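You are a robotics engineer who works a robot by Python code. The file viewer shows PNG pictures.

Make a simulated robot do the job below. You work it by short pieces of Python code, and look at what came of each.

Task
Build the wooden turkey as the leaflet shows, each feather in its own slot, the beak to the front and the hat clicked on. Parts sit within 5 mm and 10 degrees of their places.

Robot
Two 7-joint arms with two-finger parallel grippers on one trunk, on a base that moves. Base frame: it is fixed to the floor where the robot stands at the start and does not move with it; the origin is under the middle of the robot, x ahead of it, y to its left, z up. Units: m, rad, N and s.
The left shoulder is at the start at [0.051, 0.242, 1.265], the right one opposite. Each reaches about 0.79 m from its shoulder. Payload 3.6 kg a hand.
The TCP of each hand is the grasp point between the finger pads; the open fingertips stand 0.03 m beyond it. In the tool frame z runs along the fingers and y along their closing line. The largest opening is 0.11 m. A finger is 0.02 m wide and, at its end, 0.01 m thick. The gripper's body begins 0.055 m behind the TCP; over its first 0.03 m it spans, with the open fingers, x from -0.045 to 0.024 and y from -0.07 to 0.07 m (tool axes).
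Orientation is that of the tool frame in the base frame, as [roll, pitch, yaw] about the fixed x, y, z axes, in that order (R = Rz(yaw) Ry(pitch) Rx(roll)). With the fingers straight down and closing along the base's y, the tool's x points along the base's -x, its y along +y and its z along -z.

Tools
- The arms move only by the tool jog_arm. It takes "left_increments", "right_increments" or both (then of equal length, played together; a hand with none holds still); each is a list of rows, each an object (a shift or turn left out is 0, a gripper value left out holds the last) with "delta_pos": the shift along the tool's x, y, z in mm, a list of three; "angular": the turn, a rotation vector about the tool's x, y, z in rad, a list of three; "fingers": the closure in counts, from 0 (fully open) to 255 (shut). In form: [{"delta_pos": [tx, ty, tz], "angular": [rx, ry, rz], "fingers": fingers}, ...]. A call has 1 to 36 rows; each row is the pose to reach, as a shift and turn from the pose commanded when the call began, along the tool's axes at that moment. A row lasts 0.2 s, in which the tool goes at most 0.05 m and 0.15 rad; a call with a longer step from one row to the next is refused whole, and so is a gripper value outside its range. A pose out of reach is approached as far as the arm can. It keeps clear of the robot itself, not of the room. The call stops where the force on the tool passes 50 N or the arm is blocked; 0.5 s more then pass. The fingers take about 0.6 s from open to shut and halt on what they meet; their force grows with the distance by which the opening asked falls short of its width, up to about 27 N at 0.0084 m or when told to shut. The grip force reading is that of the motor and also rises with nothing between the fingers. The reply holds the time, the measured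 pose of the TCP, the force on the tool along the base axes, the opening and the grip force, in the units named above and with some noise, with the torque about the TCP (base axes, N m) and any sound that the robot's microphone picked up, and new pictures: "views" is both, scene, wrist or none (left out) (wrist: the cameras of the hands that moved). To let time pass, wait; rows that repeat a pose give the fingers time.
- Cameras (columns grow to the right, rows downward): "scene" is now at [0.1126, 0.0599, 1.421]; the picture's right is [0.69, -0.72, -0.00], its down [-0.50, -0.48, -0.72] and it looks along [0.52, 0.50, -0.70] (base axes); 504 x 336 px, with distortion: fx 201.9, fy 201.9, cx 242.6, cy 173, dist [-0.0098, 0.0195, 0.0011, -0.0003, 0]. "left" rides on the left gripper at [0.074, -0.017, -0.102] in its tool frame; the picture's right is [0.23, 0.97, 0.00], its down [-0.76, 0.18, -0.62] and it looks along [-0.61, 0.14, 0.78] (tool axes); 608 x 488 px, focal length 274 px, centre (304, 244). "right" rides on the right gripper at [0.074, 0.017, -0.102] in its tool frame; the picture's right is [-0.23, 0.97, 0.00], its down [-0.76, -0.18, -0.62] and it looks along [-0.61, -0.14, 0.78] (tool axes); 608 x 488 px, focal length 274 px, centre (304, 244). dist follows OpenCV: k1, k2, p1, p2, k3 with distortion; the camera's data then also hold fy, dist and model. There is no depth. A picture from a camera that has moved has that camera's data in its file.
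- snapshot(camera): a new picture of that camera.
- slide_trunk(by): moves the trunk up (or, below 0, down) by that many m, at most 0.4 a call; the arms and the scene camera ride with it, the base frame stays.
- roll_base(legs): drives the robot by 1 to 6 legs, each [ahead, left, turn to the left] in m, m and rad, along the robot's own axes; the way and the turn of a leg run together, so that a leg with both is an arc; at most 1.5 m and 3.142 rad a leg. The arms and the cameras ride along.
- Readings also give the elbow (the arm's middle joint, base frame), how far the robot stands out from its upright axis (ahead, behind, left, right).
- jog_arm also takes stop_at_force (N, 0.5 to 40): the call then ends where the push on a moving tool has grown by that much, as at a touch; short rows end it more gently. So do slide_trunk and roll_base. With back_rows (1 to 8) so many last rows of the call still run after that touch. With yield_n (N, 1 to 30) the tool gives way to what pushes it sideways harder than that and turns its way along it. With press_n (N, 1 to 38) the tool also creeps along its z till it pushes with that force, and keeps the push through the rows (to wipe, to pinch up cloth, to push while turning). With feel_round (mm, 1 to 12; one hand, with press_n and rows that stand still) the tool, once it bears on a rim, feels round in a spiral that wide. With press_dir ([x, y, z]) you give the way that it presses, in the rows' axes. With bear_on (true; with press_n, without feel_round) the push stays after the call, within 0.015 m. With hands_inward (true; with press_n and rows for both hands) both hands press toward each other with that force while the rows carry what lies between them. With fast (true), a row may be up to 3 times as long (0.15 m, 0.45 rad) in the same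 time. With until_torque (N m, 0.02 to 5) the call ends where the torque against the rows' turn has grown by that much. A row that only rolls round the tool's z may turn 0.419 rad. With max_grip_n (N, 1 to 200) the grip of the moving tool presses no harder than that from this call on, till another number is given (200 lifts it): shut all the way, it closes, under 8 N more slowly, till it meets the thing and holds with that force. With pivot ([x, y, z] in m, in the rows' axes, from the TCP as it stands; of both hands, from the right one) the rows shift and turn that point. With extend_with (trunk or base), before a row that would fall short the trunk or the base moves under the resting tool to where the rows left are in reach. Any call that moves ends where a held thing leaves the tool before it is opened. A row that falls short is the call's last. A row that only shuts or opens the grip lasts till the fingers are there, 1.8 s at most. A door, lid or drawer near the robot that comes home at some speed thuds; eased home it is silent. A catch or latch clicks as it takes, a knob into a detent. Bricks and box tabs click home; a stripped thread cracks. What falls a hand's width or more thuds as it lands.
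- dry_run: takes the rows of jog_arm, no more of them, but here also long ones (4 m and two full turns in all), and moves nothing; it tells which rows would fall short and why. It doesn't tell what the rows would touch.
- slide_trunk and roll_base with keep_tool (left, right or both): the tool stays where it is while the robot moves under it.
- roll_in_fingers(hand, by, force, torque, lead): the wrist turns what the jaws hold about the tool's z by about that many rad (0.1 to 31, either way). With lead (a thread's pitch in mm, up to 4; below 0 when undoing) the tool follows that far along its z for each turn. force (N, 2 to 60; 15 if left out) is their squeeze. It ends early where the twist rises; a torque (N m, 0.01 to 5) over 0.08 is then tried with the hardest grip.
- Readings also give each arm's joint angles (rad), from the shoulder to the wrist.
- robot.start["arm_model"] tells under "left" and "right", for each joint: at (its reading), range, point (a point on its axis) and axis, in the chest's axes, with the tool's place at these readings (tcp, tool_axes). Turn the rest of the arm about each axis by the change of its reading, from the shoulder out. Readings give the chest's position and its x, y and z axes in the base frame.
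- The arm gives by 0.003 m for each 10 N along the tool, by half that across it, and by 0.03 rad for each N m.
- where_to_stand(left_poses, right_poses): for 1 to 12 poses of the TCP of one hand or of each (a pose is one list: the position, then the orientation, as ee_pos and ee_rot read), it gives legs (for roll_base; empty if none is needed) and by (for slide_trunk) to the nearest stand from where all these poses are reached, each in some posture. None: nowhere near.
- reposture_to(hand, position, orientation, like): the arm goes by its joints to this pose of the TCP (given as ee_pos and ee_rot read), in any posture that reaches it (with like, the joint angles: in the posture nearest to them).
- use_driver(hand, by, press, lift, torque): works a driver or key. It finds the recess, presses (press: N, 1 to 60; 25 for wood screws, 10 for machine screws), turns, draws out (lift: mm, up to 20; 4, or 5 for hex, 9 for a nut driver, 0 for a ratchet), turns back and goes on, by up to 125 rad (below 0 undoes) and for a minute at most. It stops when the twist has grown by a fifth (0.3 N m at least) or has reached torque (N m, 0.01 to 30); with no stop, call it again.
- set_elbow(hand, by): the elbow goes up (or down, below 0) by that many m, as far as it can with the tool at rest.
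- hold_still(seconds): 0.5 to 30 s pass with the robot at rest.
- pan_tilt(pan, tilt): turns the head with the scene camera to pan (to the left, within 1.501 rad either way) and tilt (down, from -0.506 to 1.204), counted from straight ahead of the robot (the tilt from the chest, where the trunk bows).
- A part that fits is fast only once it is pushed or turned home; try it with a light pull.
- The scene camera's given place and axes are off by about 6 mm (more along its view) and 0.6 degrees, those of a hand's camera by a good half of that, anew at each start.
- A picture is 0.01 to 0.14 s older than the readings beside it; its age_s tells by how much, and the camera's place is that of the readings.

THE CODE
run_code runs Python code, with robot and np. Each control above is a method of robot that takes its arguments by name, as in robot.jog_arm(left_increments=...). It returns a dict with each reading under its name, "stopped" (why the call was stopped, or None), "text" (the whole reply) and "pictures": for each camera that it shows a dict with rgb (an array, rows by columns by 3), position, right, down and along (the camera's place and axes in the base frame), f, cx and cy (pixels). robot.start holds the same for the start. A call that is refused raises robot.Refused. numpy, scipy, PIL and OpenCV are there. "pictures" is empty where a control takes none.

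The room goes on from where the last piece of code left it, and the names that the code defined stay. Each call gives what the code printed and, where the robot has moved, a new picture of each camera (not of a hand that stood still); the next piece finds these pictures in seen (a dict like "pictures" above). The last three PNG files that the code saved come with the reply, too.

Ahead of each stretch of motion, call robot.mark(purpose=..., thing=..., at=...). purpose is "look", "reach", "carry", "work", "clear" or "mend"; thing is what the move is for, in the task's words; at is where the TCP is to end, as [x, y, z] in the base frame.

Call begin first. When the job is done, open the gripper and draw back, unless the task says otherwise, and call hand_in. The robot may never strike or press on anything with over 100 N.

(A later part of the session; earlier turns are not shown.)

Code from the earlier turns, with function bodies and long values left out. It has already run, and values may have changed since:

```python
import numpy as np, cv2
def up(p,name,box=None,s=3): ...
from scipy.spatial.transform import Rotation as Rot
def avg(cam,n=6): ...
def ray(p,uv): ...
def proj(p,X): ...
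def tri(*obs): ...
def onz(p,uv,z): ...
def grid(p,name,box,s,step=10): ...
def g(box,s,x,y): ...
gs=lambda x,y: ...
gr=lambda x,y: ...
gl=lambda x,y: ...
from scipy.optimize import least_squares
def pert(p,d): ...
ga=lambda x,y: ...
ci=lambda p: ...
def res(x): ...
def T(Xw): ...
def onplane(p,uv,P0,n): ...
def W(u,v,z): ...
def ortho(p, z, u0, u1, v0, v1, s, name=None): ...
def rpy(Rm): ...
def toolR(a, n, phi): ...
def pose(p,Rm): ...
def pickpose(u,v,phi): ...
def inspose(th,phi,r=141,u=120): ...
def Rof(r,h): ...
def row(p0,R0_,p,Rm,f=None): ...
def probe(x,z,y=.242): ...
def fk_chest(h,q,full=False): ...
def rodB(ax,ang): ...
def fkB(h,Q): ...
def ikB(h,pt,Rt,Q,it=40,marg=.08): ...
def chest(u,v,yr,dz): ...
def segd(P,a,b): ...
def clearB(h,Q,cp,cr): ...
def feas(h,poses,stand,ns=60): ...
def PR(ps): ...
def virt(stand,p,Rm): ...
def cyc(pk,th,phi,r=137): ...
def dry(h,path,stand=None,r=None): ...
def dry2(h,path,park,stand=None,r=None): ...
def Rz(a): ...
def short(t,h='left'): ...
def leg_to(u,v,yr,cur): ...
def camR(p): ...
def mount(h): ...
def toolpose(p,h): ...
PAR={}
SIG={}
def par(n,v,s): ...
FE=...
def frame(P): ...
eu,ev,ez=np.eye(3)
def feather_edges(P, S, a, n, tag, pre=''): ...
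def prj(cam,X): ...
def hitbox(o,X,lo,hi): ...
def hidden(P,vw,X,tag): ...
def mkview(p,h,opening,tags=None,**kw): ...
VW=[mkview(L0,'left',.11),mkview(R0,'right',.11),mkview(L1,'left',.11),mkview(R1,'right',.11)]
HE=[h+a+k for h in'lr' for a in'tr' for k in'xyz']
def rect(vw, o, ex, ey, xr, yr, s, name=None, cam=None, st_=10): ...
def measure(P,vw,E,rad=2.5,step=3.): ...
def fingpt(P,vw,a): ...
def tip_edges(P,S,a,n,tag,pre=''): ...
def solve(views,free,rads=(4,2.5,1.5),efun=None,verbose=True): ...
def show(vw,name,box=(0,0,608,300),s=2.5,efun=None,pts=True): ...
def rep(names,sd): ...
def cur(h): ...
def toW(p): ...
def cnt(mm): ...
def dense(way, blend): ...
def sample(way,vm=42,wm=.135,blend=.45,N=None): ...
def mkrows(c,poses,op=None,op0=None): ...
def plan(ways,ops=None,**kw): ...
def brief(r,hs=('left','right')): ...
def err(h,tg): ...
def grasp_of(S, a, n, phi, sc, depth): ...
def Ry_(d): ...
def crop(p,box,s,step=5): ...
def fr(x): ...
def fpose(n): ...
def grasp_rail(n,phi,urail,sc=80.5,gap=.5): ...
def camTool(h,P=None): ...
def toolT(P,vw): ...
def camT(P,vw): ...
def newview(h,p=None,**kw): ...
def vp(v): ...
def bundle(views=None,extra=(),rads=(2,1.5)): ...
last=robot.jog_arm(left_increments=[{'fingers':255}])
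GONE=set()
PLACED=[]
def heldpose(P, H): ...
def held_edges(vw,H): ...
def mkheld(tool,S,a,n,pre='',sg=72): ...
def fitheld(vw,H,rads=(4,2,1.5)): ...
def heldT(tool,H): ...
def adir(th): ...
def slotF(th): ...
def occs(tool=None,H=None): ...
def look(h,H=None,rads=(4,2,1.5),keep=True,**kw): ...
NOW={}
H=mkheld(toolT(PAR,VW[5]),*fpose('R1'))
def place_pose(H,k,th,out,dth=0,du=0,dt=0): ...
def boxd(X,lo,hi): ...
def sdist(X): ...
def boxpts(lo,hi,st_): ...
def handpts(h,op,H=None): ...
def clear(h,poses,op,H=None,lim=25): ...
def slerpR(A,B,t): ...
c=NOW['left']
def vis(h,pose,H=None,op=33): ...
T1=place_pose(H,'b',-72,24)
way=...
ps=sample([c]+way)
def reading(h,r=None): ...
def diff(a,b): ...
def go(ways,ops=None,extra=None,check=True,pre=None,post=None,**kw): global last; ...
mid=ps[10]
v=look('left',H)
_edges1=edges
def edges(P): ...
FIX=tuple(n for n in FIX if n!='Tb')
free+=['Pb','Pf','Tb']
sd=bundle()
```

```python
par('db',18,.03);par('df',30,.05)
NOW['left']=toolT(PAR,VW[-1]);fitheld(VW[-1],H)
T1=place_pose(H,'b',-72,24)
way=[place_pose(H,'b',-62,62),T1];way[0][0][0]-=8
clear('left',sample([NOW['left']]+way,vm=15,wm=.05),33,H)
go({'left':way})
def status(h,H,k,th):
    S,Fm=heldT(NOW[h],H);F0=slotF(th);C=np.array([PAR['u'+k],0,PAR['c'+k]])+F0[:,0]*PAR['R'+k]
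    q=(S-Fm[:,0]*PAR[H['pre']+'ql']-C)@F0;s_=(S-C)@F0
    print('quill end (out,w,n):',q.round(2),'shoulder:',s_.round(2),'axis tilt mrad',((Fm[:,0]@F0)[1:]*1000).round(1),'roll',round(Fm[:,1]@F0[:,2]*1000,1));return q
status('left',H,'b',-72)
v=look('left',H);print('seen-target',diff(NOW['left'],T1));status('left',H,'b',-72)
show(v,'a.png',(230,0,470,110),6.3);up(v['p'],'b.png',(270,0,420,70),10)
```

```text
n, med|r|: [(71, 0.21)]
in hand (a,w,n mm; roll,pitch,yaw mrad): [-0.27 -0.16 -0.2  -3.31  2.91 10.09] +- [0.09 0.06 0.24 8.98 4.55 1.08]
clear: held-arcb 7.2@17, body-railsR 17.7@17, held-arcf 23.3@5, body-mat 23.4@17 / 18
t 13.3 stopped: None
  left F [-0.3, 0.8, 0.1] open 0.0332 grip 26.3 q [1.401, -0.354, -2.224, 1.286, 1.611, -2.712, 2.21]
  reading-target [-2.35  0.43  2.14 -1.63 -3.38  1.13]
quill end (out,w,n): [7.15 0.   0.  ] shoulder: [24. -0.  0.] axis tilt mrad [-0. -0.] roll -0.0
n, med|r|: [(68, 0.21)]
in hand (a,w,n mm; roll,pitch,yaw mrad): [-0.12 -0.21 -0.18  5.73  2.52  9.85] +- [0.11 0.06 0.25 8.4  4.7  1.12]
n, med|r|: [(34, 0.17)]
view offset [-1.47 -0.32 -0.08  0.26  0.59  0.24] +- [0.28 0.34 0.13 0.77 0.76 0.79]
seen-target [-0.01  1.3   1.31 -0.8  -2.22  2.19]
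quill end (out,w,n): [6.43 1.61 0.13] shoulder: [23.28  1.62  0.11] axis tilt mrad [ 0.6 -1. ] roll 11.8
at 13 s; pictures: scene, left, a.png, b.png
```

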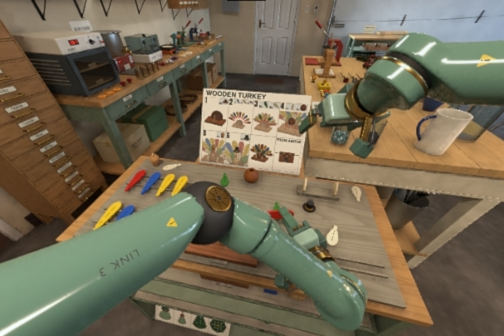

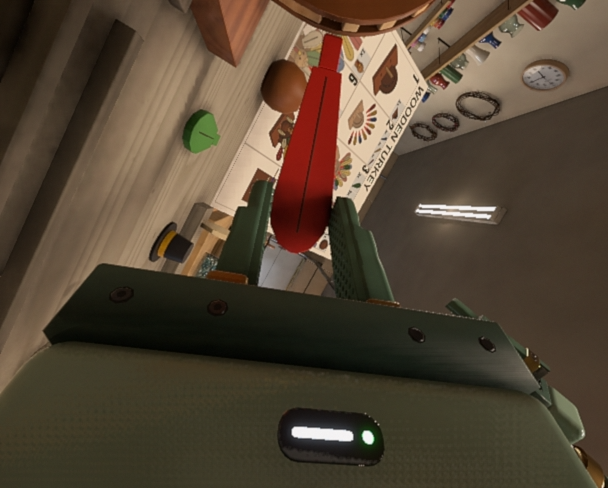

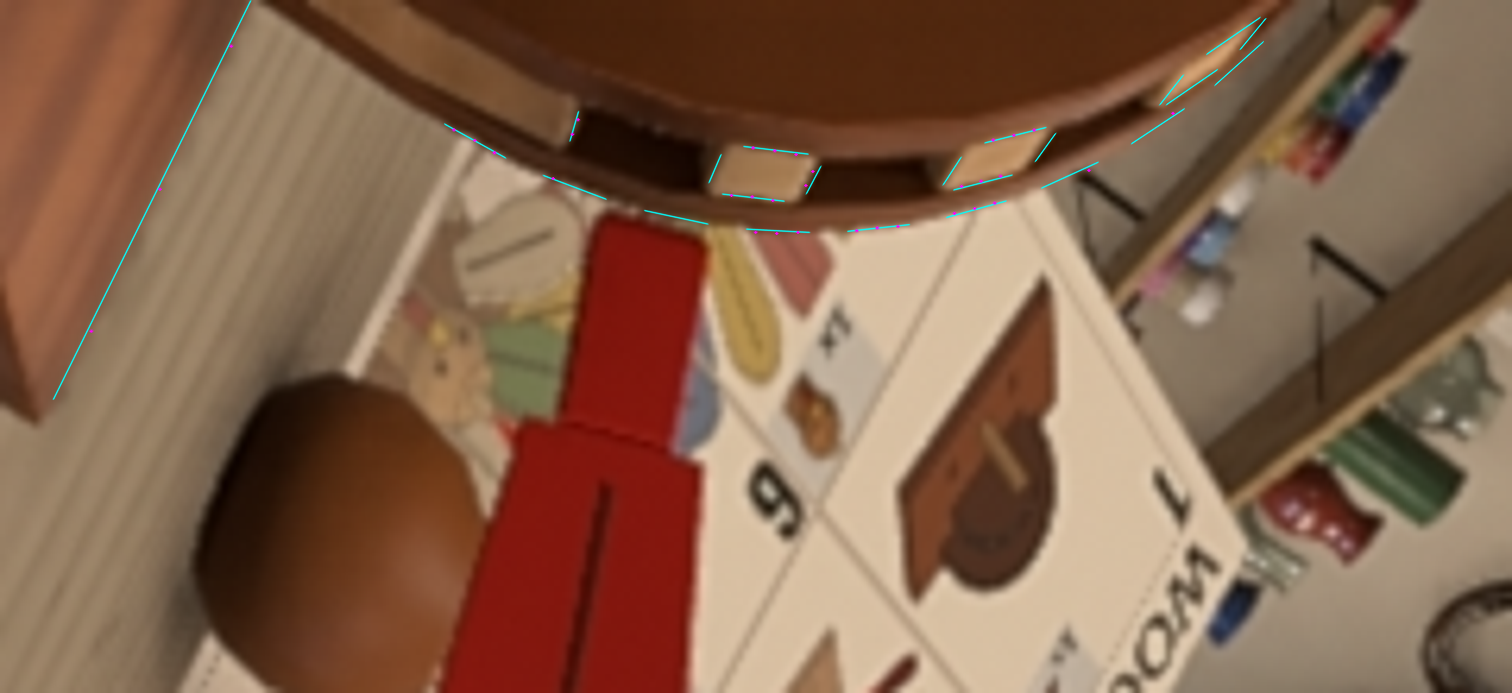

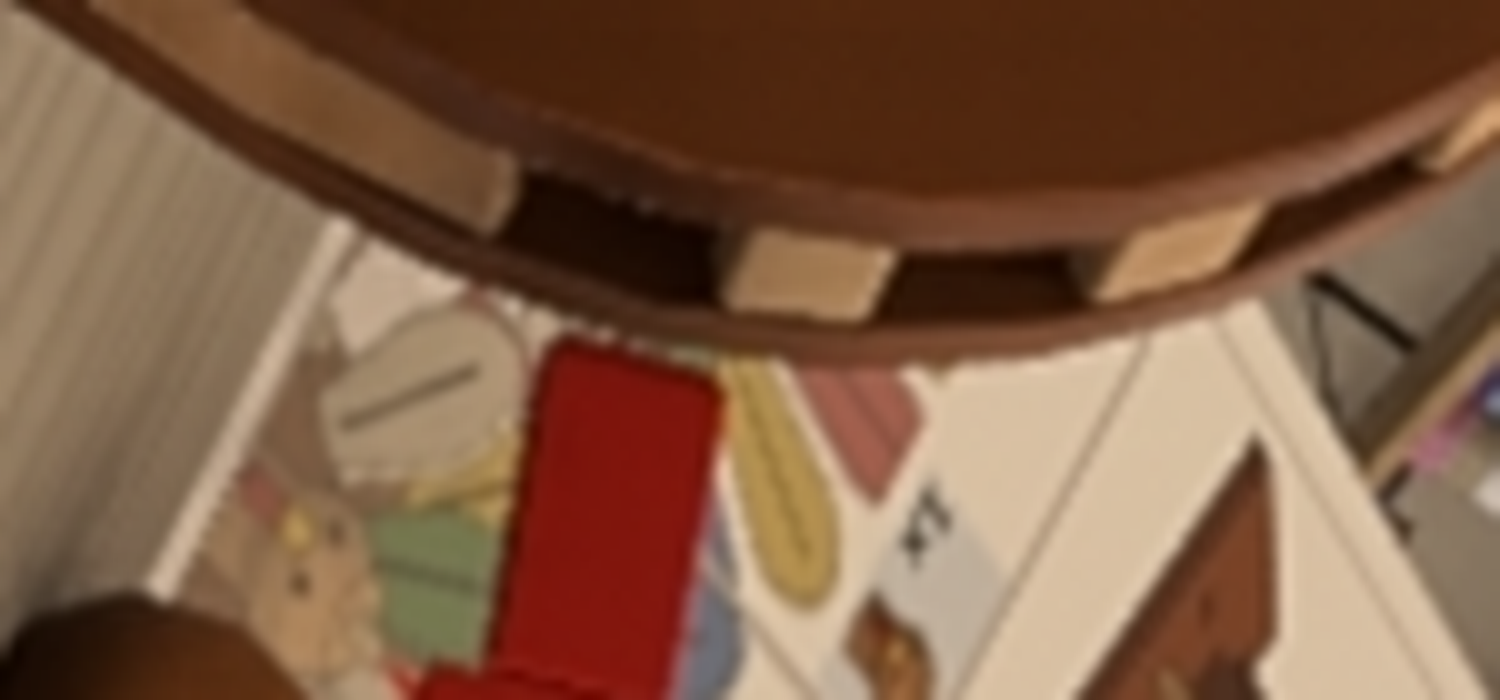

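```python
def insert(h,H,k,th,outs,stop=4,**kw):
    global last
    ps=[place_pose(H,k,th,o,**kw) for o in outs];rows=mkrows(NOW[h],ps)
    t=robot.dry_run(**{h+'_increments':rows})['text']
    if 'every row' not in t: print(t);raise RuntimeError('reach')
    last=robot.jog_arm(**{h+'_increments':rows},stop_at_force=stop);brief(last,[h])
    rd=reading(h);print('  reading-target',diff(rd,ps[-1]))
    NOW[h]=rd if last['stopped'] else ps[-1]
    print('  F (a,w,n):',(np.array(last[h+'_contact_force'])@frame(PAR)[1]@slotF(th)).round(1));status(h,H,k,th)
insert('left',H,'b',-72,[22,20.5,19,17.5,16,14,11,8,5,2.5,0.5,-1])
print(last['text'])
v=look('left',H,keep=False);status('left',H,'b',-72)
show(v,'a.png',(230,0,470,130),6.3)
```

```text
t 16.0 stopped: None
  left F [1.1, -1.4, 0.7] open 0.0332 grip 26.9 q [1.412, -0.3, -2.246, 1.353, 1.609, -2.704, 2.243]
  reading-target [ 0.67 -1.07  0.72 -3.33 -3.13  3.16]
  F (a,w,n): [ 1.9  0.1 -0.5]
quill end (out,w,n): [-17.85   0.     0.  ] shoulder: [-1. -0.  0.] axis tilt mrad [-0. -0.] roll -0.0
time: 16.0
left_ee_pos: [0.4691, 0.2834, 0.9748]
left_ee_rot: [1.732, 0.265, 2.52]
left_contact_force: [1.1, -1.4, 0.7]
left_torque: [0.1, -0.01, -0.04]
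left_opening: 0.0332
left_grip_force: 26.9
left_joint angles: [1.412, -0.3, -2.246, 1.353, 1.609, -2.704, 2.243]
left_elbow: [0.2811, 0.3549, 1.1806]
right_ee_pos: [0.6126, 0.2563, 1.2002]
right_ee_rot: [-3.14, 0.756, -2.428]
right_contact_force: [0.5, 0.5, 0.4]
right_torque: [0.01, 0.02, -0.01]
right_opening: 0.1102
right_grip_force: 0.2
right_joint angles: [2.046, 0.536, -1.864, 1.693, -2.183, 1.131, -2.431]
right_elbow: [0.4666, -0.1147, 1.365]
left joints allow a turn about the tool's z of: [5.236, -0.698]
trunk travel left (down, up): [-0.38, 0.383]
robot x, y, heading: [0.0271, 0.1069, 0.41]
stands out: [0.643, 0.321, 0.308, 0.448]
chest position: [0.0565, 0.1193, 1.2653]
chest axes: [[0.9151, 0.394, -0.0859], [-0.3954, 0.9185, 0.0003], [0.079, 0.0337, 0.9963]]
head pan, tilt: [0.201, 0.719]
n, med|r|: [(51, 0.1)]
in hand (a,w,n mm; roll,pitch,yaw mrad): [-0.27 -0.21 -0.17 -5.83 -0.89  8.56] +- [0.1  0.06 0.25 8.66 7.64 1.54]
n, med|r|: [(34, 0.16)]
view offset [ 0.3   0.47 -0.19  0.22  0.51 -0.04] +- [0.18 0.25 0.12 0.77 0.77 0.79]
quill end (out,w,n): [-16.64   0.23  -0.95] shoulder: [ 0.22  0.26 -0.96] axis tilt mrad [ 1.5 -0.6] roll -6.9
at 16 s; pictures: scene, left, a.png
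```

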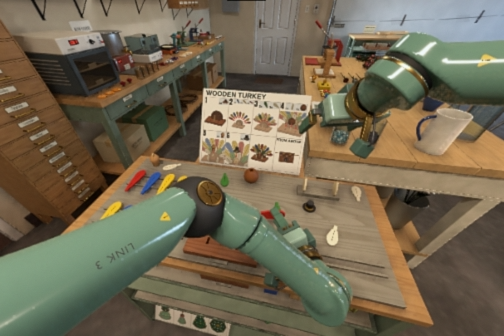

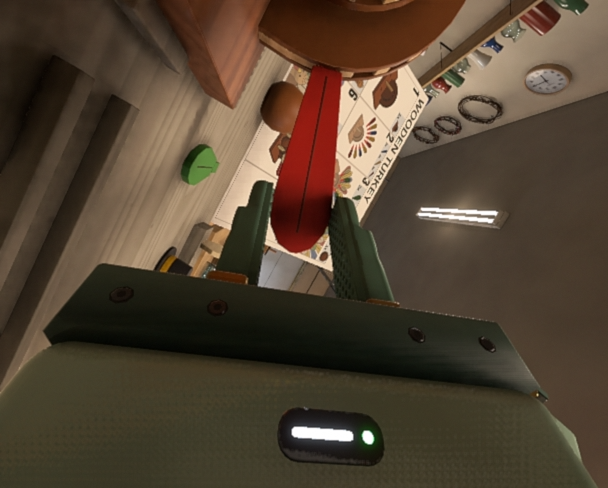

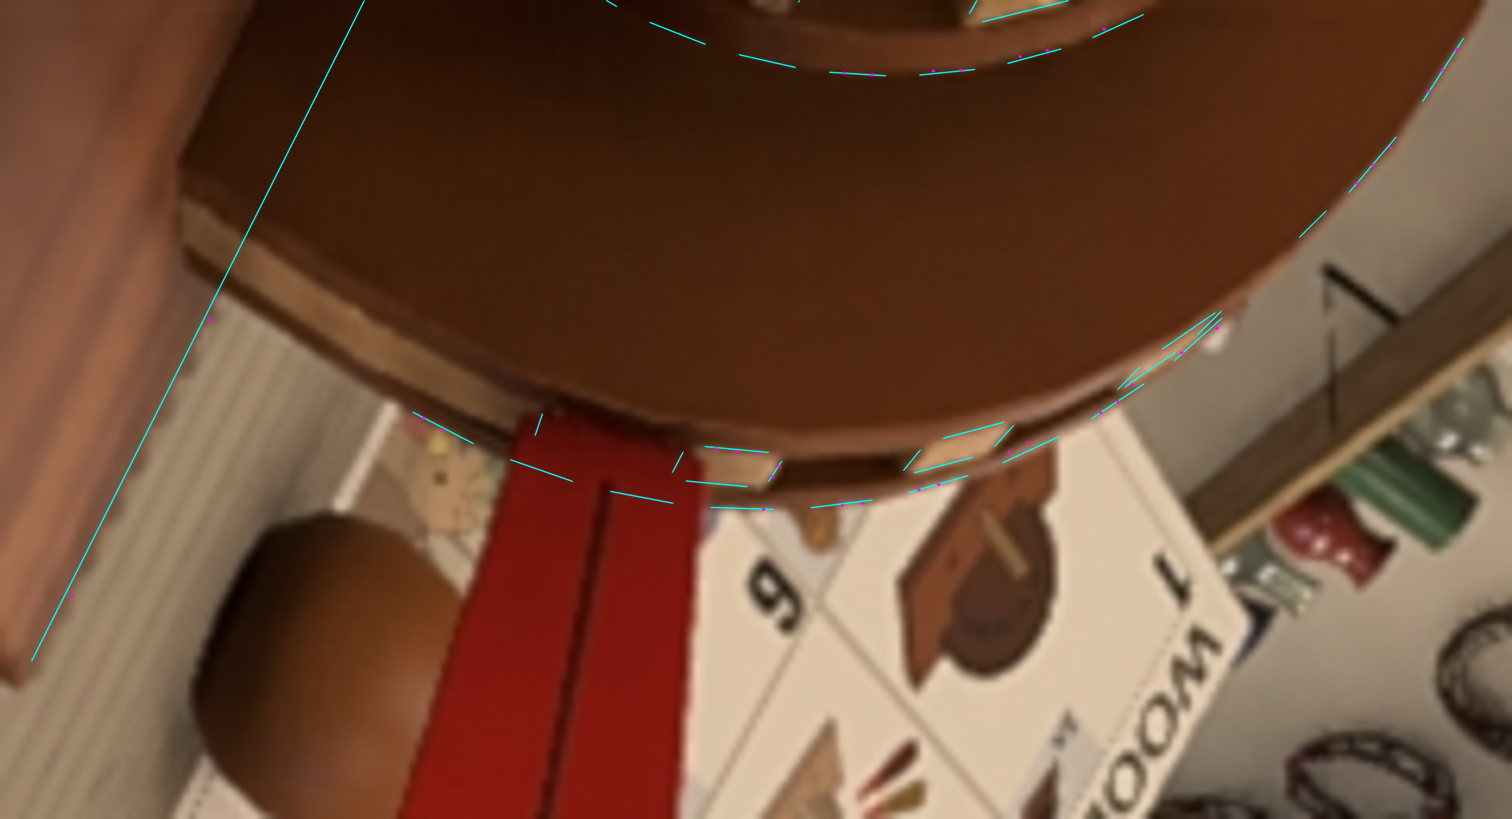

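```python
robot.mark(purpose='work',thing='press the red feather home',at=toW(NOW['left'][0]-adir(-72)*1.5))
c=NOW['left'];a=adir(-72)
last=robot.jog_arm(left_increments=mkrows(c,[(c[0]-a*d,c[1]) for d in(1,2,2,2)]),stop_at_force=10);brief(last,['left'])
print((np.array(last['left_contact_force'])@frame(PAR)[1]@slotF(-72)).round(1));print([l for l in last['text'].split('\n') if 'mean' in l or 'sound' in l])
v=look('left',H,keep=False);status('left',H,'b',-72)
```

```text
t 17.0 stopped: None
  left F [0.8, -2.0, 2.8] open 0.0332 grip 26.8 q [1.41, -0.298, -2.251, 1.354, 1.604, -2.705, 2.243]
[2.9 2.  0. ]
['left_mean force: [0.85, -2.68, 1.64]', 'right_mean force: [0.32, -0.01, 0.3]']
n, med|r|: [(51, 0.09)]
in hand (a,w,n mm; roll,pitch,yaw mrad): [-0.3  -0.23 -0.11 -6.28  1.1   8.68] +- [0.1  0.06 0.25 8.69 7.61 1.54]
n, med|r|: [(34, 0.15)]
view offset [-0.57  0.33 -0.51  0.07  0.09  0.  ] +- [0.18 0.26 0.12 0.77 0.79 0.79]
quill end (out,w,n): [-17.16   0.31  -1.88] shoulder: [-0.31  0.23 -1.82] axis tilt mrad [-4.7  3.8] roll -3.7
at 17 s; pictures: scene
```

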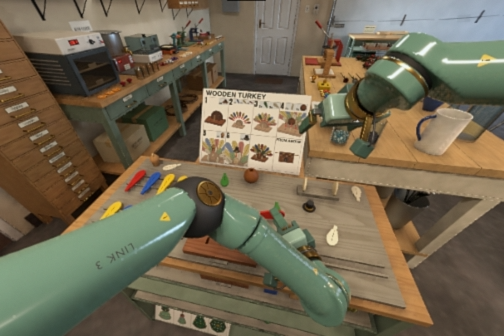

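```python
PLACED.append(('b',-72,''))
def leave(h,op,way,back=38,lim=25,**kw):
    c=NOW[h];w=[(c[0]-c[1][:,2]*back,c[1])]+way
    clear(h,sample([c]+w,vm=15,wm=.05)[2:],op,lim=lim)
    return go({h:w},{h:(op,)},pre=[{'fingers':int(round(cnt(op)))}],**kw)
c=NOW['left'];G=grasp_rail('Y1',30,93,gap=1.3);pre=(G[0]+ez*40,G[1])
way=[(np.array([55,-120,170.]),slerpR(c[1],G[1],.25)),(np.array([95,110,175.]),slerpR(c[1],G[1],.8)),(G[0]+ez*85,G[1]),pre]
clear('left',sample([c,(c[0]-c[1][:,2]*38,c[1])]+way,vm=15,wm=.05)[2:],44)
robot.mark(purpose='clear',thing='red feather; on to the yellow feather',at=toW(pre[0]))
leave('left',44,way)
v=newview('left',skip=set(GONE));v['occ']=occs();up(v['p'],'a.png',(0,0,608,300),2.5)
up(avg('scene',4),'b.png',(170,170,330,280),8)
```

```text
clear:  / 44
clear:  / 44
t 21.9 stopped: None
  left F [0.1, 0.4, -0.2] open 0.0443 grip 0.0 q [1.4, 0.637, -1.548, 0.946, 2.52, -2.349, 1.189]
  reading-target [-3.45  2.44 -1.72 -4.8  10.41 -2.61]
at 22 s; pictures: scene, left, a.png, b.png
```

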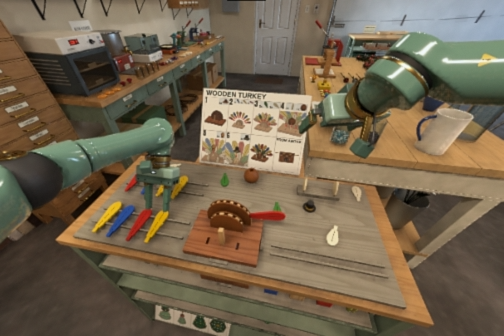

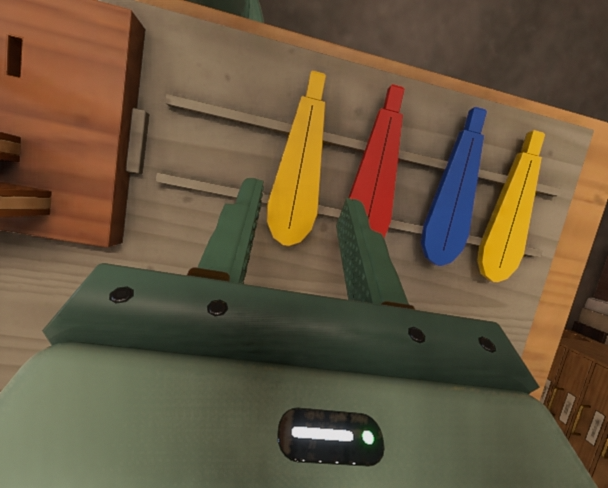

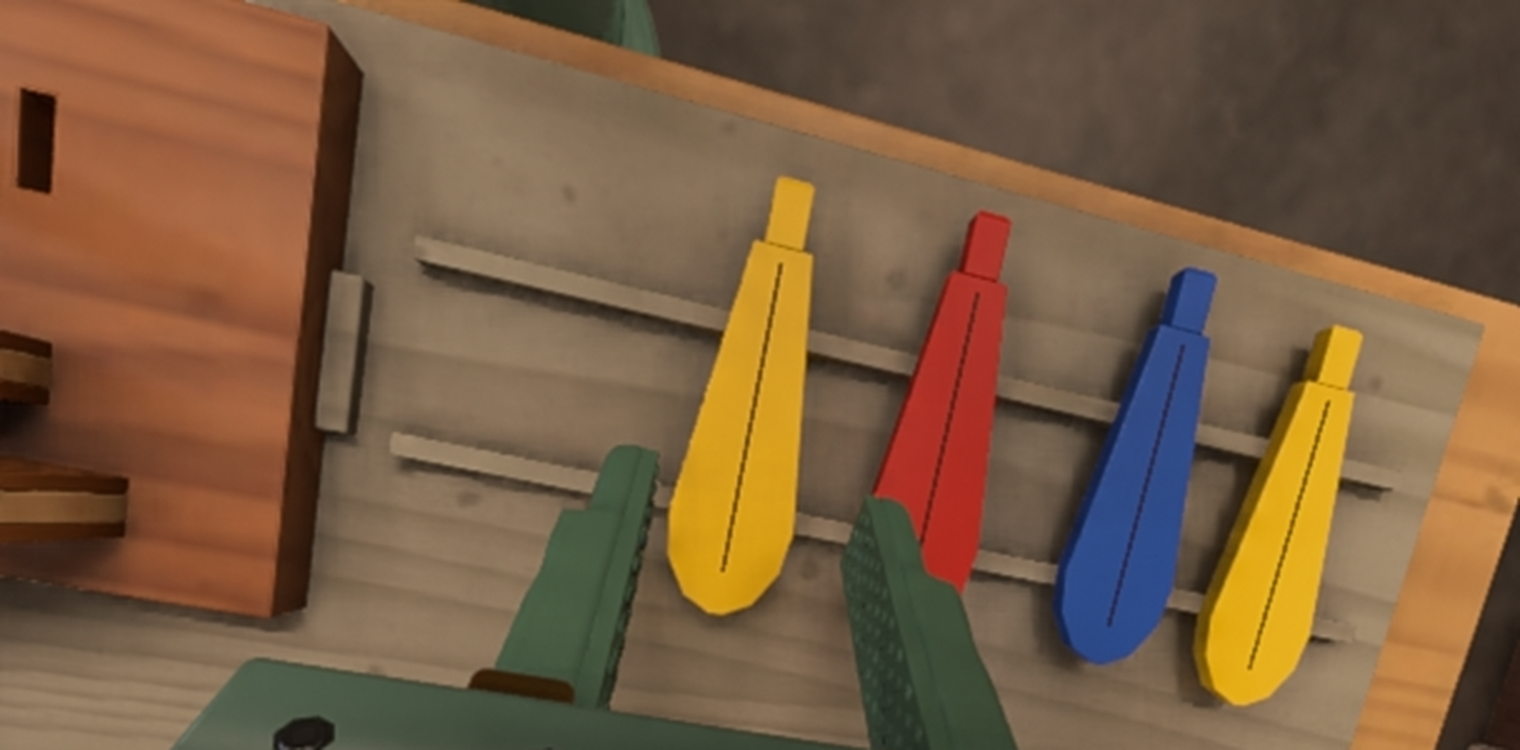

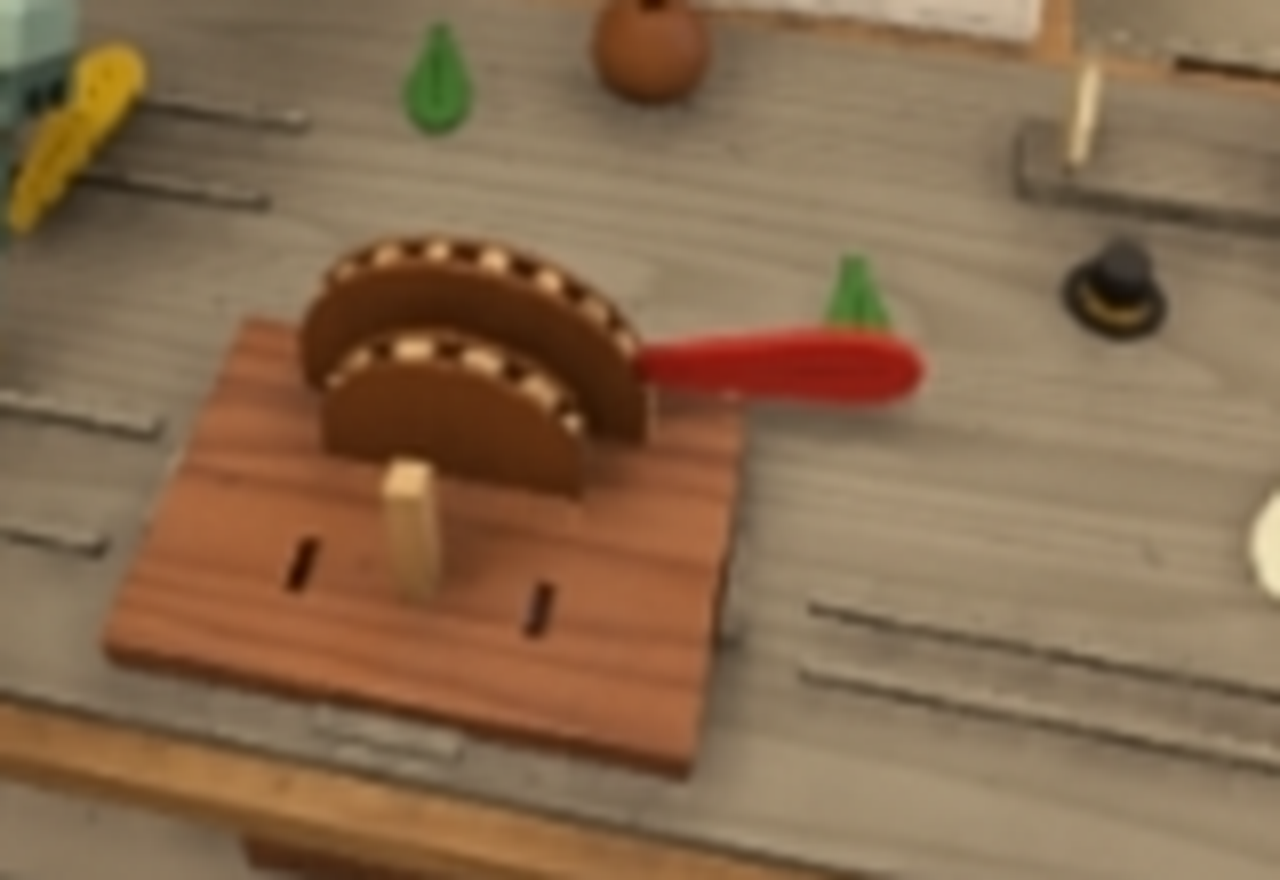

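```python
TK={'base','wslot','post','bslot','bwedge','fslot','fwedge','brim','frim'}
v1=dict(v,tags=set(FE));solve([v1],vp(v),rads=(4,2,1.5));print('view offset',np.round([PAR[k] for k in vp(v)],2))
NOW['left']=toolT(PAR,v);print('seen-target',diff(NOW['left'],pre))
for k in('tu','tv'): par(k,0,1.5)
par('ta',0,15)
_edges2=edges
def tmove(P,X):
    c,s_=np.cos(P['ta']/1000),np.sin(P['ta']/1000);d=X-[70,0,0];return np.array([70+P['tu']+c*d[0]-s_*d[1],P['tv']+s_*d[0]+c*d[1],d[2]])
def edges_t(P): return [(tmove(P,e[0]),tmove(P,e[1]))+e[2:] if e[5] in TK else e for e in _edges2(P)]
v2=dict(v,tags=TK);sd=solve([v2],['tu','tv','ta'],rads=(4,2,1.5),efun=edges_t);rep(['tu','tv','ta'],sd)
show(v2,'a.png',(0,0,200,270),4,efun=edges_t)
# head camera against the model
SC=avg('scene',6)
def scam(p,d):
    q=pert(p,d);return lambda X:proj(q,np.array([toW(x) for x in np.atleast_2d(X)]))
g2=lambda x,y:g((170,170),8,x,y)
ob=[([0,99.6,0],g2(106,640)),([0,-99.6,0],g2(690,757)),([139.5,99.6,0],g2(247,320)),([40,42,0],g2(303,564)),([40,-42,0],g2(540,610)),([40,0,65],g2(408,478))]
s=least_squares(lambda d:np.r_[((scam(SC,d)([o[0] for o in ob])-[o[1] for o in ob])/.3).ravel(),d[:3]/.007,d[3:]/.01],np.zeros(6));print(s.x,(s.fun[:12]*.3).round(1));dS=s.x
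for th in(-72,-75,-78):
    print(th,scam(SC,dS)(np.array([117.6,0,18.2])+adir(-72)*57+adir(th)*107),g2(925,370))
```

```text
n, med|r|: [(207, 0.16)]
view offset [ 0.7   0.62 -0.89 -0.19 -0.83 -0.43]
seen-target [-2.89  2.34 -2.19 -6.34 10.3  -2.35]
n, med|r|: [(29, 0.09)]
tu -0.06±0.20, tv 1.56±0.11, ta 8.38±3.35
[ 0.0057  0.0037 -0.0035  0.0024 -0.0072 -0.0085] [-0.3  0.  -0.2 -0.1  0.2 -0.1  0.3  0.2 -0.1 -0.1  0.   0.1]
-72 [[283.6399 214.1686]] (285.125, 215.75)
-75 [[283.9615 215.4849]] (285.125, 215.75)
-78 [[284.1715 216.786 ]] (285.125, 215.75)
at 22 s; pictures: a.png
```

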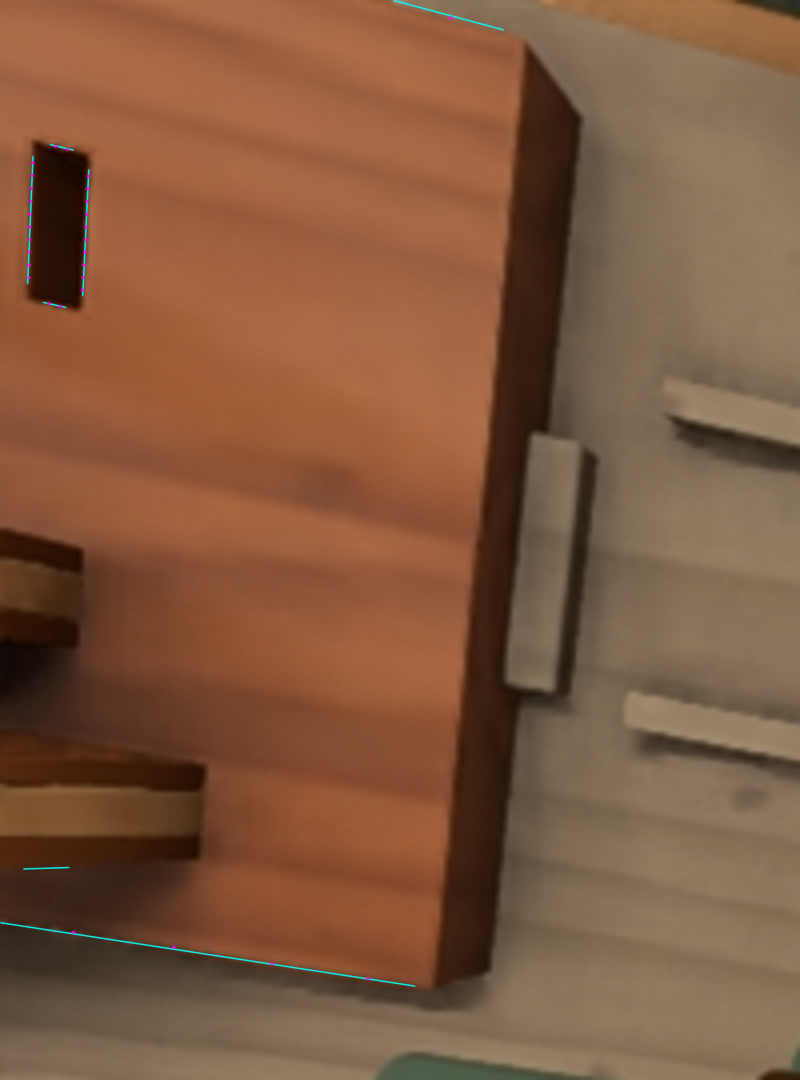

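```python
_edges3=_edges2
def edges(P):
    E=_edges3(P);A,B=P['A'],P['B']/2;v3=lambda *x:np.array(x,float)
    cs=[v3(0,-B,0),v3(0,B,0),v3(A,B,0),v3(A,-B,0)];ns=[-eu,ev,eu,-ev]
    for i in range(4):
        a,b=cs[i],cs[(i+1)%4];d=(b-a)/np.linalg.norm(b-a)*3
        E.append((a+d,b-d,'edge',ns[i],None,'base'))          # crease, used where the side face is wide
    for k in'bf':
        for sg in(1,-1):
            for t in(1,-1): E.append((v3(P['u'+k]+t*P['tb']/2,sg*P['R'+k],3),v3(P['u'+k]+t*P['tb']/2,sg*P['R'+k],P['c'+k]),'edge',sg*ev,None,k+'wedge'))
    return E
_edges2=edges
RAIL={n:93-PAR[n+'u'] for n in FE if PAR[n+'u']<100}
def reframe():
    o,F=frame(PAR);tu,tv,ta=PAR['tu'],PAR['tv'],PAR['ta']
    o2=o+F@tmove(PAR,np.zeros(3));PAR['ox'],PAR['oy']=float(o2[0]),float(o2[1]);PAR['yaw']+=ta;o2,F2=frame(PAR)
    cv_=lambda p:F2.T@(o+F@np.array(p)-o2)
    for n in list(FE)+list(globals().get('SM',())):
        p=cv_([PAR[n+'u'],PAR[n+'v'],0]);par(n+'u',p[0],.5);par(n+'v',p[1],.5);par(n+'a',PAR[n+'a']-ta,4)
    for h in NOW: NOW[h]=(cv_(NOW[h][0]),F2.T@F@NOW[h][1])
    par('tu',0,1);par('tv',0,1);par('ta',0,8)
sd=solve([v],vp(v)+['tu','tv','ta'],rads=(3,2,1.5),efun=edges_t);rep(['tu','tv','ta']+vp(v),sd)
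NOW['left']=toolT(PAR,v);reframe();OLD=VW;VW=[v]
def grasp_rail(n,phi,sc=80.,gap=1.0):
    S,a,nn=fpose(n);sc=max(sc,RAIL[n]);zc=-9.9+gap-(sc-RAIL[n])*np.tan(np.radians(phi))
    return grasp_of(S,a,nn,phi,sc,S[2]-zc)
print(RAIL)
def pick(h,n,G,vm=22):
    robot.mark(purpose='reach',thing=NAME[n[0]],at=toW(G[0]))
    go({h:[G]},vm=vm,post=[{}, {'fingers':255}])
NAME={'R':'red feather','Y':'yellow feather','B':'blue feather','G':'green feather','C':'cream feather'}
G=grasp_rail('Y1',30,sc=79);print(G[0])
pick('left','Y1',G)
GONE.add('Y1');H=mkheld(G,*fpose('Y1'))
v=look('left',H,keep=False);print('seen-target',diff(NOW['left'],G));S,Fm=heldT(NOW['left'],H);print(S-fpose('Y1')[0],Fm[:,0])
```

```text
n, med|r|: [(271, 0.16)]
tu -0.23±0.17, tv 1.39±0.10, ta 5.86±1.35, V11_0 0.71±0.08, V11_1 0.64±0.06, V11_2 -0.83±0.08, V11_3 -0.48±0.41, V11_4 -0.90±0.65, V11_5 -0.41±0.47
{'R1': 75.4020715152127, 'Y1': 72.9251013906308, 'R2': 77.85631163058527, 'B1': 78.05862320204184, 'Y2': 72.70665211767363}
[106.8785 210.6224  18.5734]
t 23.7 stopped: None
  left F [0.8, 0.4, -1.1] open 0.0332 grip 27.2 q [1.323, 0.586, -1.513, 0.86, 2.391, -2.253, 1.094]
  reading-target [ 0.08 -0.71  0.02  5.71 -2.6   6.28]
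n, med|r|: [(72, 0.16)]
in hand (a,w,n mm; roll,pitch,yaw mrad): [-0.99 -0.18  0.32 -0.97  8.04 -8.01] +- [0.09 0.05 0.24 8.12 4.47 1.04]
n, med|r|: [(203, 0.33)]
view offset [-0.69  0.23  1.33 -0.22 -1.02  0.65] +- [0.08 0.06 0.04 0.38 0.55 0.48]
seen-target [ 0.6  -0.2   0.33  5.55 -2.54  6.26]
[-0.3243 -0.1906  1.0151] [ 1.     -0.0071 -0.0055]
at 24 s; pictures: scene, left
```

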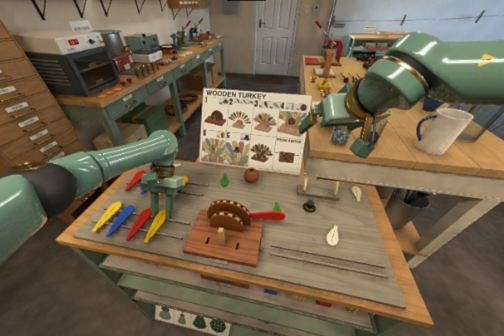

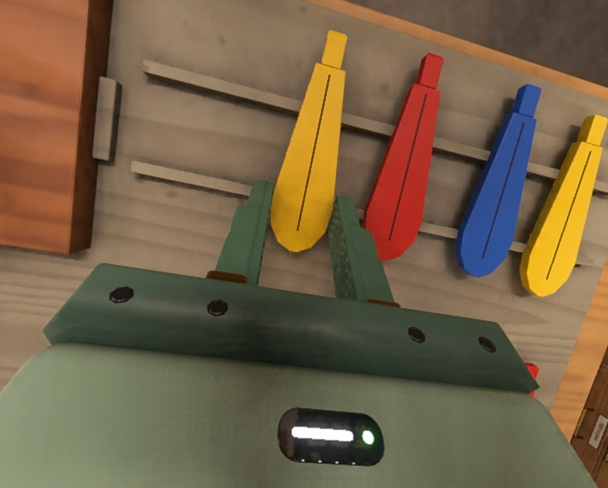

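```python
show(v,'a.png',(250,20,608,300),4.2)
E=edges(PAR);M=v['M'];cam=camT(PAR,v)
import collections
d=collections.defaultdict(list)
for m in M:
    e=E[int(m[0])];X=e[0]+(e[1]-e[0])*m[1];d[(e[5],e[2],int(m[0]))].append(((prj(cam,X)-m[2:4])*m[4:6]).sum())
print([(k,len(x),round(float(np.median(x)),2)) for k,x in d.items()])
```

```text
[(('R2', 'ridge', 96), 14, 0.35), (('R2', 'sil', 97), 14, -0.09), (('R2', 'sil', 98), 8, 0.01), (('R2', 'sil', 105), 4, 0.46), (('B1', 'ridge', 108), 14, 0.29), (('B1', 'sil', 109), 14, -0.26), (('B1', 'sil', 110), 8, -0.53), (('B1', 'sil', 115), 10, -0.68), (('B1', 'sil', 116), 7, 0.08), (('B1', 'sil', 117), 3, 0.47), (('Y2', 'ridge', 120), 14, 0.56), (('Y2', 'sil', 121), 14, 0.13), (('Y2', 'sil', 122), 4, -0.31), (('Y2', 'sil', 127), 14, -0.77), (('Y2', 'sil', 128), 3, 1.07), (('Y2', 'sil', 129), 2, -0.77), (('R2', 'sil', 210), 5, -0.06), (('R2', 'sil', 212), 4, 0.02), (('R2', 'sil', 214), 1, -0.29), (('B1', 'sil', 222), 5, -0.2), (('B1', 'sil', 224), 4, -0.43), (('B1', 'sil', 226), 3, -0.18), (('B1', 'sil', 229), 5, -0.49), (('Y2', 'sil', 234), 5, 0.16), (('Y2', 'sil', 236), 4, 0.02), (('Y2', 'sil', 238), 3, -0.28), (('Y2', 'sil', 241), 5, -0.54), (('base', 'edge', 383), 12, -0.06)]
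at 24 s; pictures: a.png
```

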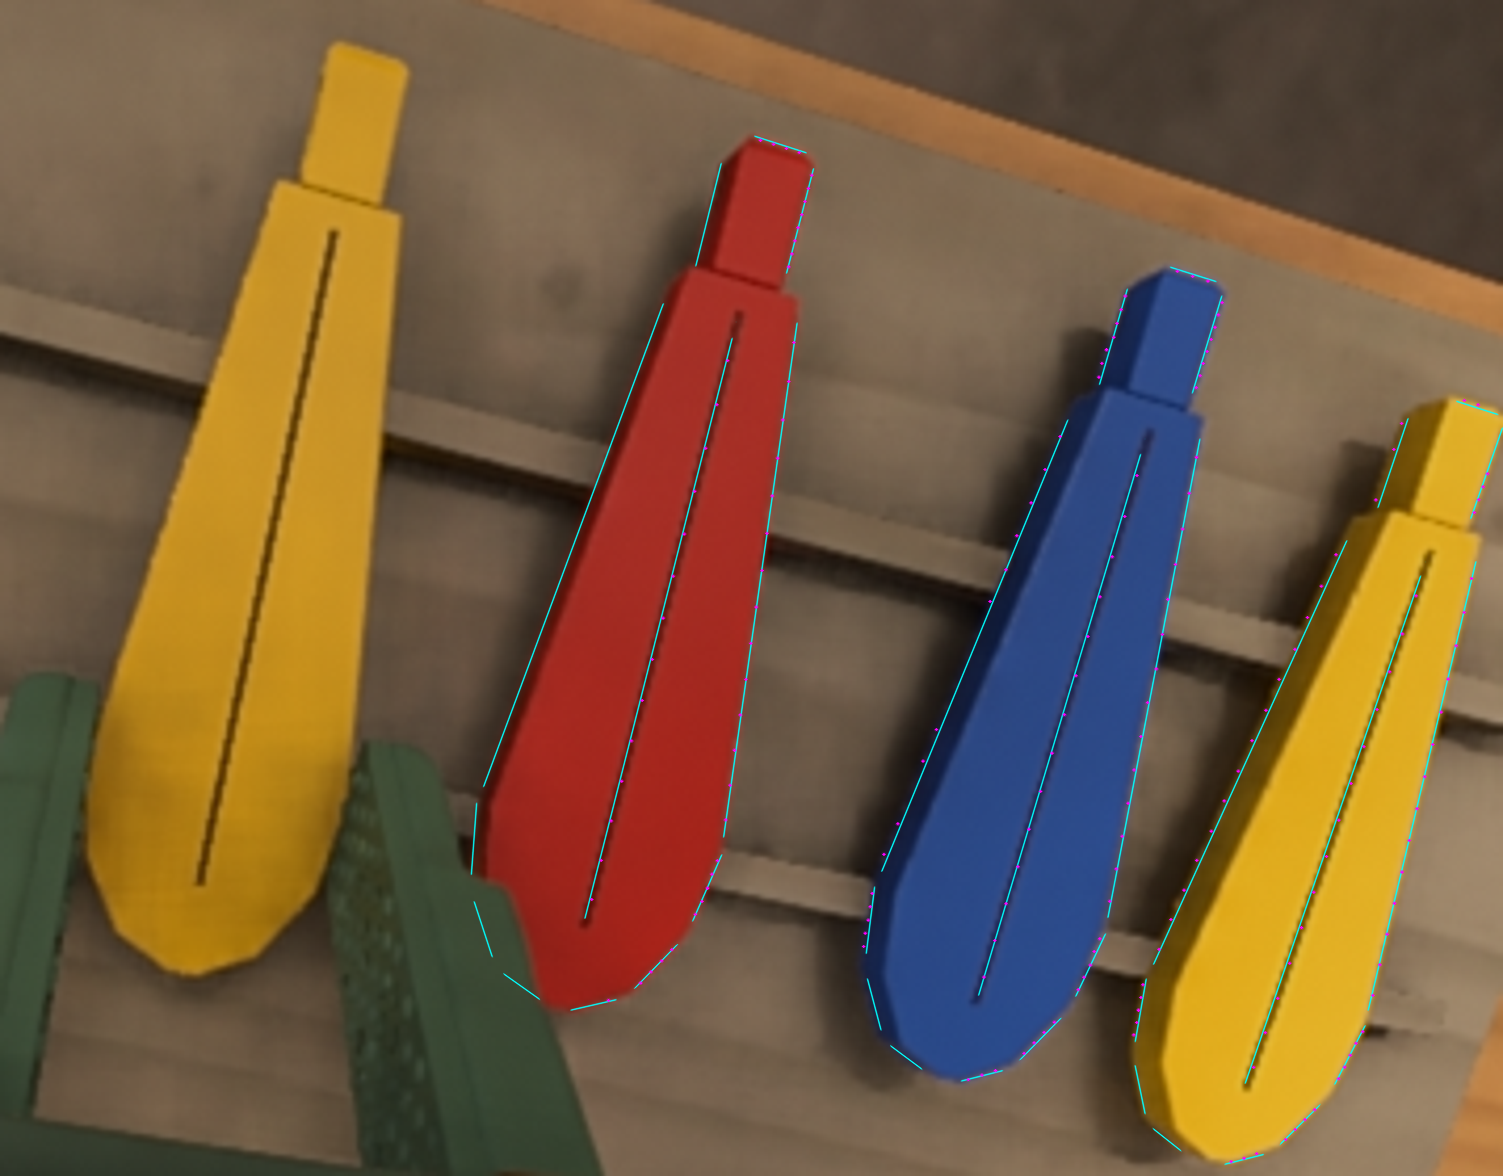

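```python
par('vh',.3,.3)
_fe=feather_edges
def feather_edges(P,S,a,n,tag,pre=''):
    E=_fe(P,S,a,n,tag,pre);e=E[0];E[0]=(e[0]+n*P['vh'],e[1]+n*P['vh'])+e[2:];return E
keepP=dict(PAR);keepS=dict(SIG)
PAR.update(ox=328.87,oy=379.37,yaw=401.6)
for n,(u_,v_) in dict(R1=(17.6,154.7),Y1=(20.5,213),R2=(15.1,267.3),B1=(14.9,330.6),Y2=(20.2,381.3),Y3=(185.8,219),Y4=(187.4,273),B2=(185.3,330.6),R3=(185.6,395.3)).items(): par(n+'u',u_,5);par(n+'v',v_,5);par(n+'a',0,30)
par('ft',5,.3);par('qt',4.6,.4)
ov=[w for w in OLD[:8]]
for i,w in enumerate(ov):
    if i>=6: w['skip']={'R1'}
sd=bundle(ov,extra=['vh','ft','qt'],rads=(2.5,2,1.5))
SH=['oz','A','B','su','sv','sl','sw','pu','pw','ph','ub','Rb','cb','db','wb','tb','Tb','uf','Rf','cf','df','fz','ft','qt','qw','ql','sw0','w1','sm','Lb','wm','Pb','Pf','vh']
rep(HE+['ox','oy','yaw']+SH,sd)
newP=dict(PAR)
for k in('tu','tv','ta'): PAR[k]=0.
par('tu',-.23,1);par('tv',1.39,1);par('ta',5.9,8)
w=VW[0];sd=solve([w],vp(w)+['tu','tv','ta'],rads=(3,2,1.5),efun=edges_t);rep(['tu','tv','ta']+vp(w),sd)
reframe()
v['occ']=occs(toolT(PAR,v),H);sd=solve([v],vp(v),rads=(3,2,1.5));NOW['left']=toolT(PAR,v);rep(vp(v),sd)
def fpose(n): an=PAR[n+'a']/1000;return np.array([PAR[n+'u'],PAR[n+'v'],PAR['fz']-PAR['ft']/2]),np.array([np.cos(an),np.sin(an),0]),ez
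H=mkheld(NOW['left'],*fpose('Y1'));fitheld(v,H)
```

```text
n, med|r|: [(539, 0.12), (84, 0.1), (398, 0.12), (464, 0.11), (457, 0.11), (355, 0.11), (270, 0.13), (355, 0.09)]
ltx 2.76±0.36, lty -0.47±0.35, ltz -1.97±0.34, lrx -4.76±0.59, lry -1.85±0.65, lrz 0.83±0.96, rtx 2.72±0.70, rty -1.87±0.71, rtz -6.40±0.70, rrx -0.13±1.18, rry 0.55±1.18, rrz 0.37±1.25, ox 328.77±0.45, oy 378.98±0.40, yaw 400.67±1.12, oz 908.77±0.46, A 139.77±0.25, B 199.42±0.29, su 39.90±0.10, sv 42.03±0.07, sl 20.74±0.09, sw 6.92±0.04, pu 40.02±0.10, pw 11.71±0.06, ph 65.51±0.36, ub 118.05±0.17, Rb 65.24±0.11, cb 18.17±0.12, db 17.95±0.02, wb 12.18±0.08, tb 6.48±0.03, Tb 14.50±0.04, uf 89.98±0.14, Rf 47.24±0.11, cf 18.59±0.13, df 30.01±0.04, fz -5.60±0.18, ft 0.31±0.06, qt 0.83±0.14, qw 9.96±0.08, ql 16.91±0.29, sw0 15.86±0.11, w1 34.18±0.11, sm 71.18±0.54, Lb 99.30±0.34, wm 35.68±0.16, Pb 65.32±0.11, Pf 47.64±0.10, vh 0.36±0.04
n, med|r|: [(273, 0.1)]
tu -0.09±0.16, tv 1.51±0.10, ta 6.06±1.32, V11_0 0.92±0.07, V11_1 0.96±0.05, V11_2 -0.99±0.08, V11_3 0.61±0.40, V11_4 0.18±0.64, V11_5 -0.75±0.43
n, med|r|: [(211, 0.1)]
V12_0 -0.56±0.08, V12_1 0.41±0.06, V12_2 0.95±0.04, V12_3 0.82±0.36, V12_4 -0.23±0.52, V12_5 0.56±0.46
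n, med|r|: [(74, 0.12)]
in hand (a,w,n mm; roll,pitch,yaw mrad): [-0.48 -0.41  0.45  4.67  5.21 -1.44] +- [0.1  0.05 0.24 9.09 4.47 0.96]
at 24 s; pictures: none, as the robot has not moved
```

```python
par('ft',5,.01);PAR['qt']=4.6
def feather_edges(P,S,a,n,tag,pre=''):
    w=np.cross(n,a);E=[];T_=S+n*2.5;qw,ql=P['qw']/2,P[pre+'ql'];Q=S+n*2.25
    E.append((T_+a*(P[pre+'v0']+2)+n*P['vh'],T_+a*(P[pre+'v1']-3)+n*P['vh'],'ridge',n,None,tag))
    for sg in(1,-1):
        E.append((T_+a*3+sg*w*(P[pre+'sw0']/2+3*(P[pre+'w1']-P[pre+'sw0'])/2/P[pre+'s1']),T_+a*P[pre+'s1']+sg*w*P[pre+'w1']/2,'edge',n,None,tag))
        E.append((Q-a*2.5+sg*w*qw,Q-a*(ql-1.5)+sg*w*qw,'edge',n,None,tag))
    E.append((Q-a*ql+w*(qw-1.5),Q-a*ql-w*(qw-1.5),'edge',n,None,tag))
    return E
def tip_edges(P,S,a,n,tag,pre=''):
    w=np.cross(n,a);E=[];an=np.radians([0,30,60,90])
    for sg in(1,-1):
        vs=[S+n*2.5+a*(P[pre+'sm']+(P[pre+'Lb']-P[pre+'sm'])*np.sin(t))+sg*w*P[pre+'wm']/2*np.cos(t) for t in an]
        for i in range(3): d=vs[i+1]-vs[i];E.append((vs[i]+d*.15,vs[i+1]-d*.15,'edge',n,None,tag))
    return E
def grasp_rail(n,phi,sc=79.,gap=1.0):
    S,a,nn=fpose(n);sc=max(sc,RAIL[n]);zc=PAR['fz']-5+gap-(sc-RAIL[n])*np.tan(np.radians(phi))
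    return grasp_of(S,a,nn,phi,sc,S[2]-zc)
v['occ']=occs(toolT(PAR,v),H);sd=solve([v],vp(v),rads=(2,1.5));NOW['left']=toolT(PAR,v)
def mkheld(tool,S,a,n,pre='',sg=72,sig=(1.,1.,.2,4,4,30)):
    tp,tr=tool;H=dict(S=tr.T@(S-tp),F=tr.T@np.stack([a,np.cross(n,a),n],1),sg=sg,pre=pre)
    for j,s_ in enumerate(sig): par('h%d'%j,0,s_)
    return H
H=mkheld(NOW['left'],*fpose('Y1'));fitheld(v,H)
th=-54;c=NOW['left'];T1=place_pose(H,'b',th,23.5)
via=place_pose(H,'b',th+10,62);via[0][0]-=8
way=[(c[0]+ez*50,c[1]),(np.array([100,120,190.]),slerpR(c[1],T1[1],.35)),(np.array([92,-30,205.]),slerpR(c[1],T1[1],.72)),via,T1]
clear('left',sample([c]+way,vm=15,wm=.05)[5:],33,H);clear('left',[place_pose(H,'b',th,0)],38)
robot.mark(purpose='carry',thing='yellow feather to its back slot',at=toW(place_pose(H,'b',th,0)[0]))
go({'left':way})
v=look('left',H,keep=False);print('seen-target',diff(NOW['left'],T1));status('left',H,'b',th)
show(v,'a.png',(230,0,470,110),6.3)
```

```text
n, med|r|: [(246, 0.17)]
n, med|r|: [(74, 0.12)]
in hand (a,w,n mm; roll,pitch,yaw mrad): [-0.36 -0.37  0.47  1.25  7.79 -0.35] +- [0.08 0.05 0.16 3.92 2.82 0.88]
clear: held-arcb 6.7@36, finger-b-72 8.2@36, held-b-72 8.8@36 / 37
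clear: finger-b-72 -1.9@0 / 1
t 27.6 stopped: None
  left F [0.1, -0.1, 0.4] open 0.0332 grip 27.2 q [1.686, -0.222, -2.18, 1.662, 1.667, -2.512, 2.438]
  reading-target [-3.51  2.1   3.59 -4.48 -2.79 -7.12]
n, med|r|: [(74, 0.16)]
in hand (a,w,n mm; roll,pitch,yaw mrad): [-0.13 -0.17  0.04  0.96  0.11  2.36] +- [0.08 0.05 0.16 3.93 2.82 0.91]
n, med|r|: [(35, 0.18)]
view offset [-0.62 -0.37 -1.53 -0.2   0.1   0.13] +- [0.31 0.38 0.14 0.77 0.78 0.79]
seen-target [-2.31  2.27  2.06 -5.44 -2.46 -6.29]
quill end (out,w,n): [6.38 2.35 0.53] shoulder: [23.29  2.49  0.77] axis tilt mrad [ 8.2 14.2] roll -2.0
at 28 s; pictures: scene, left, a.png
```

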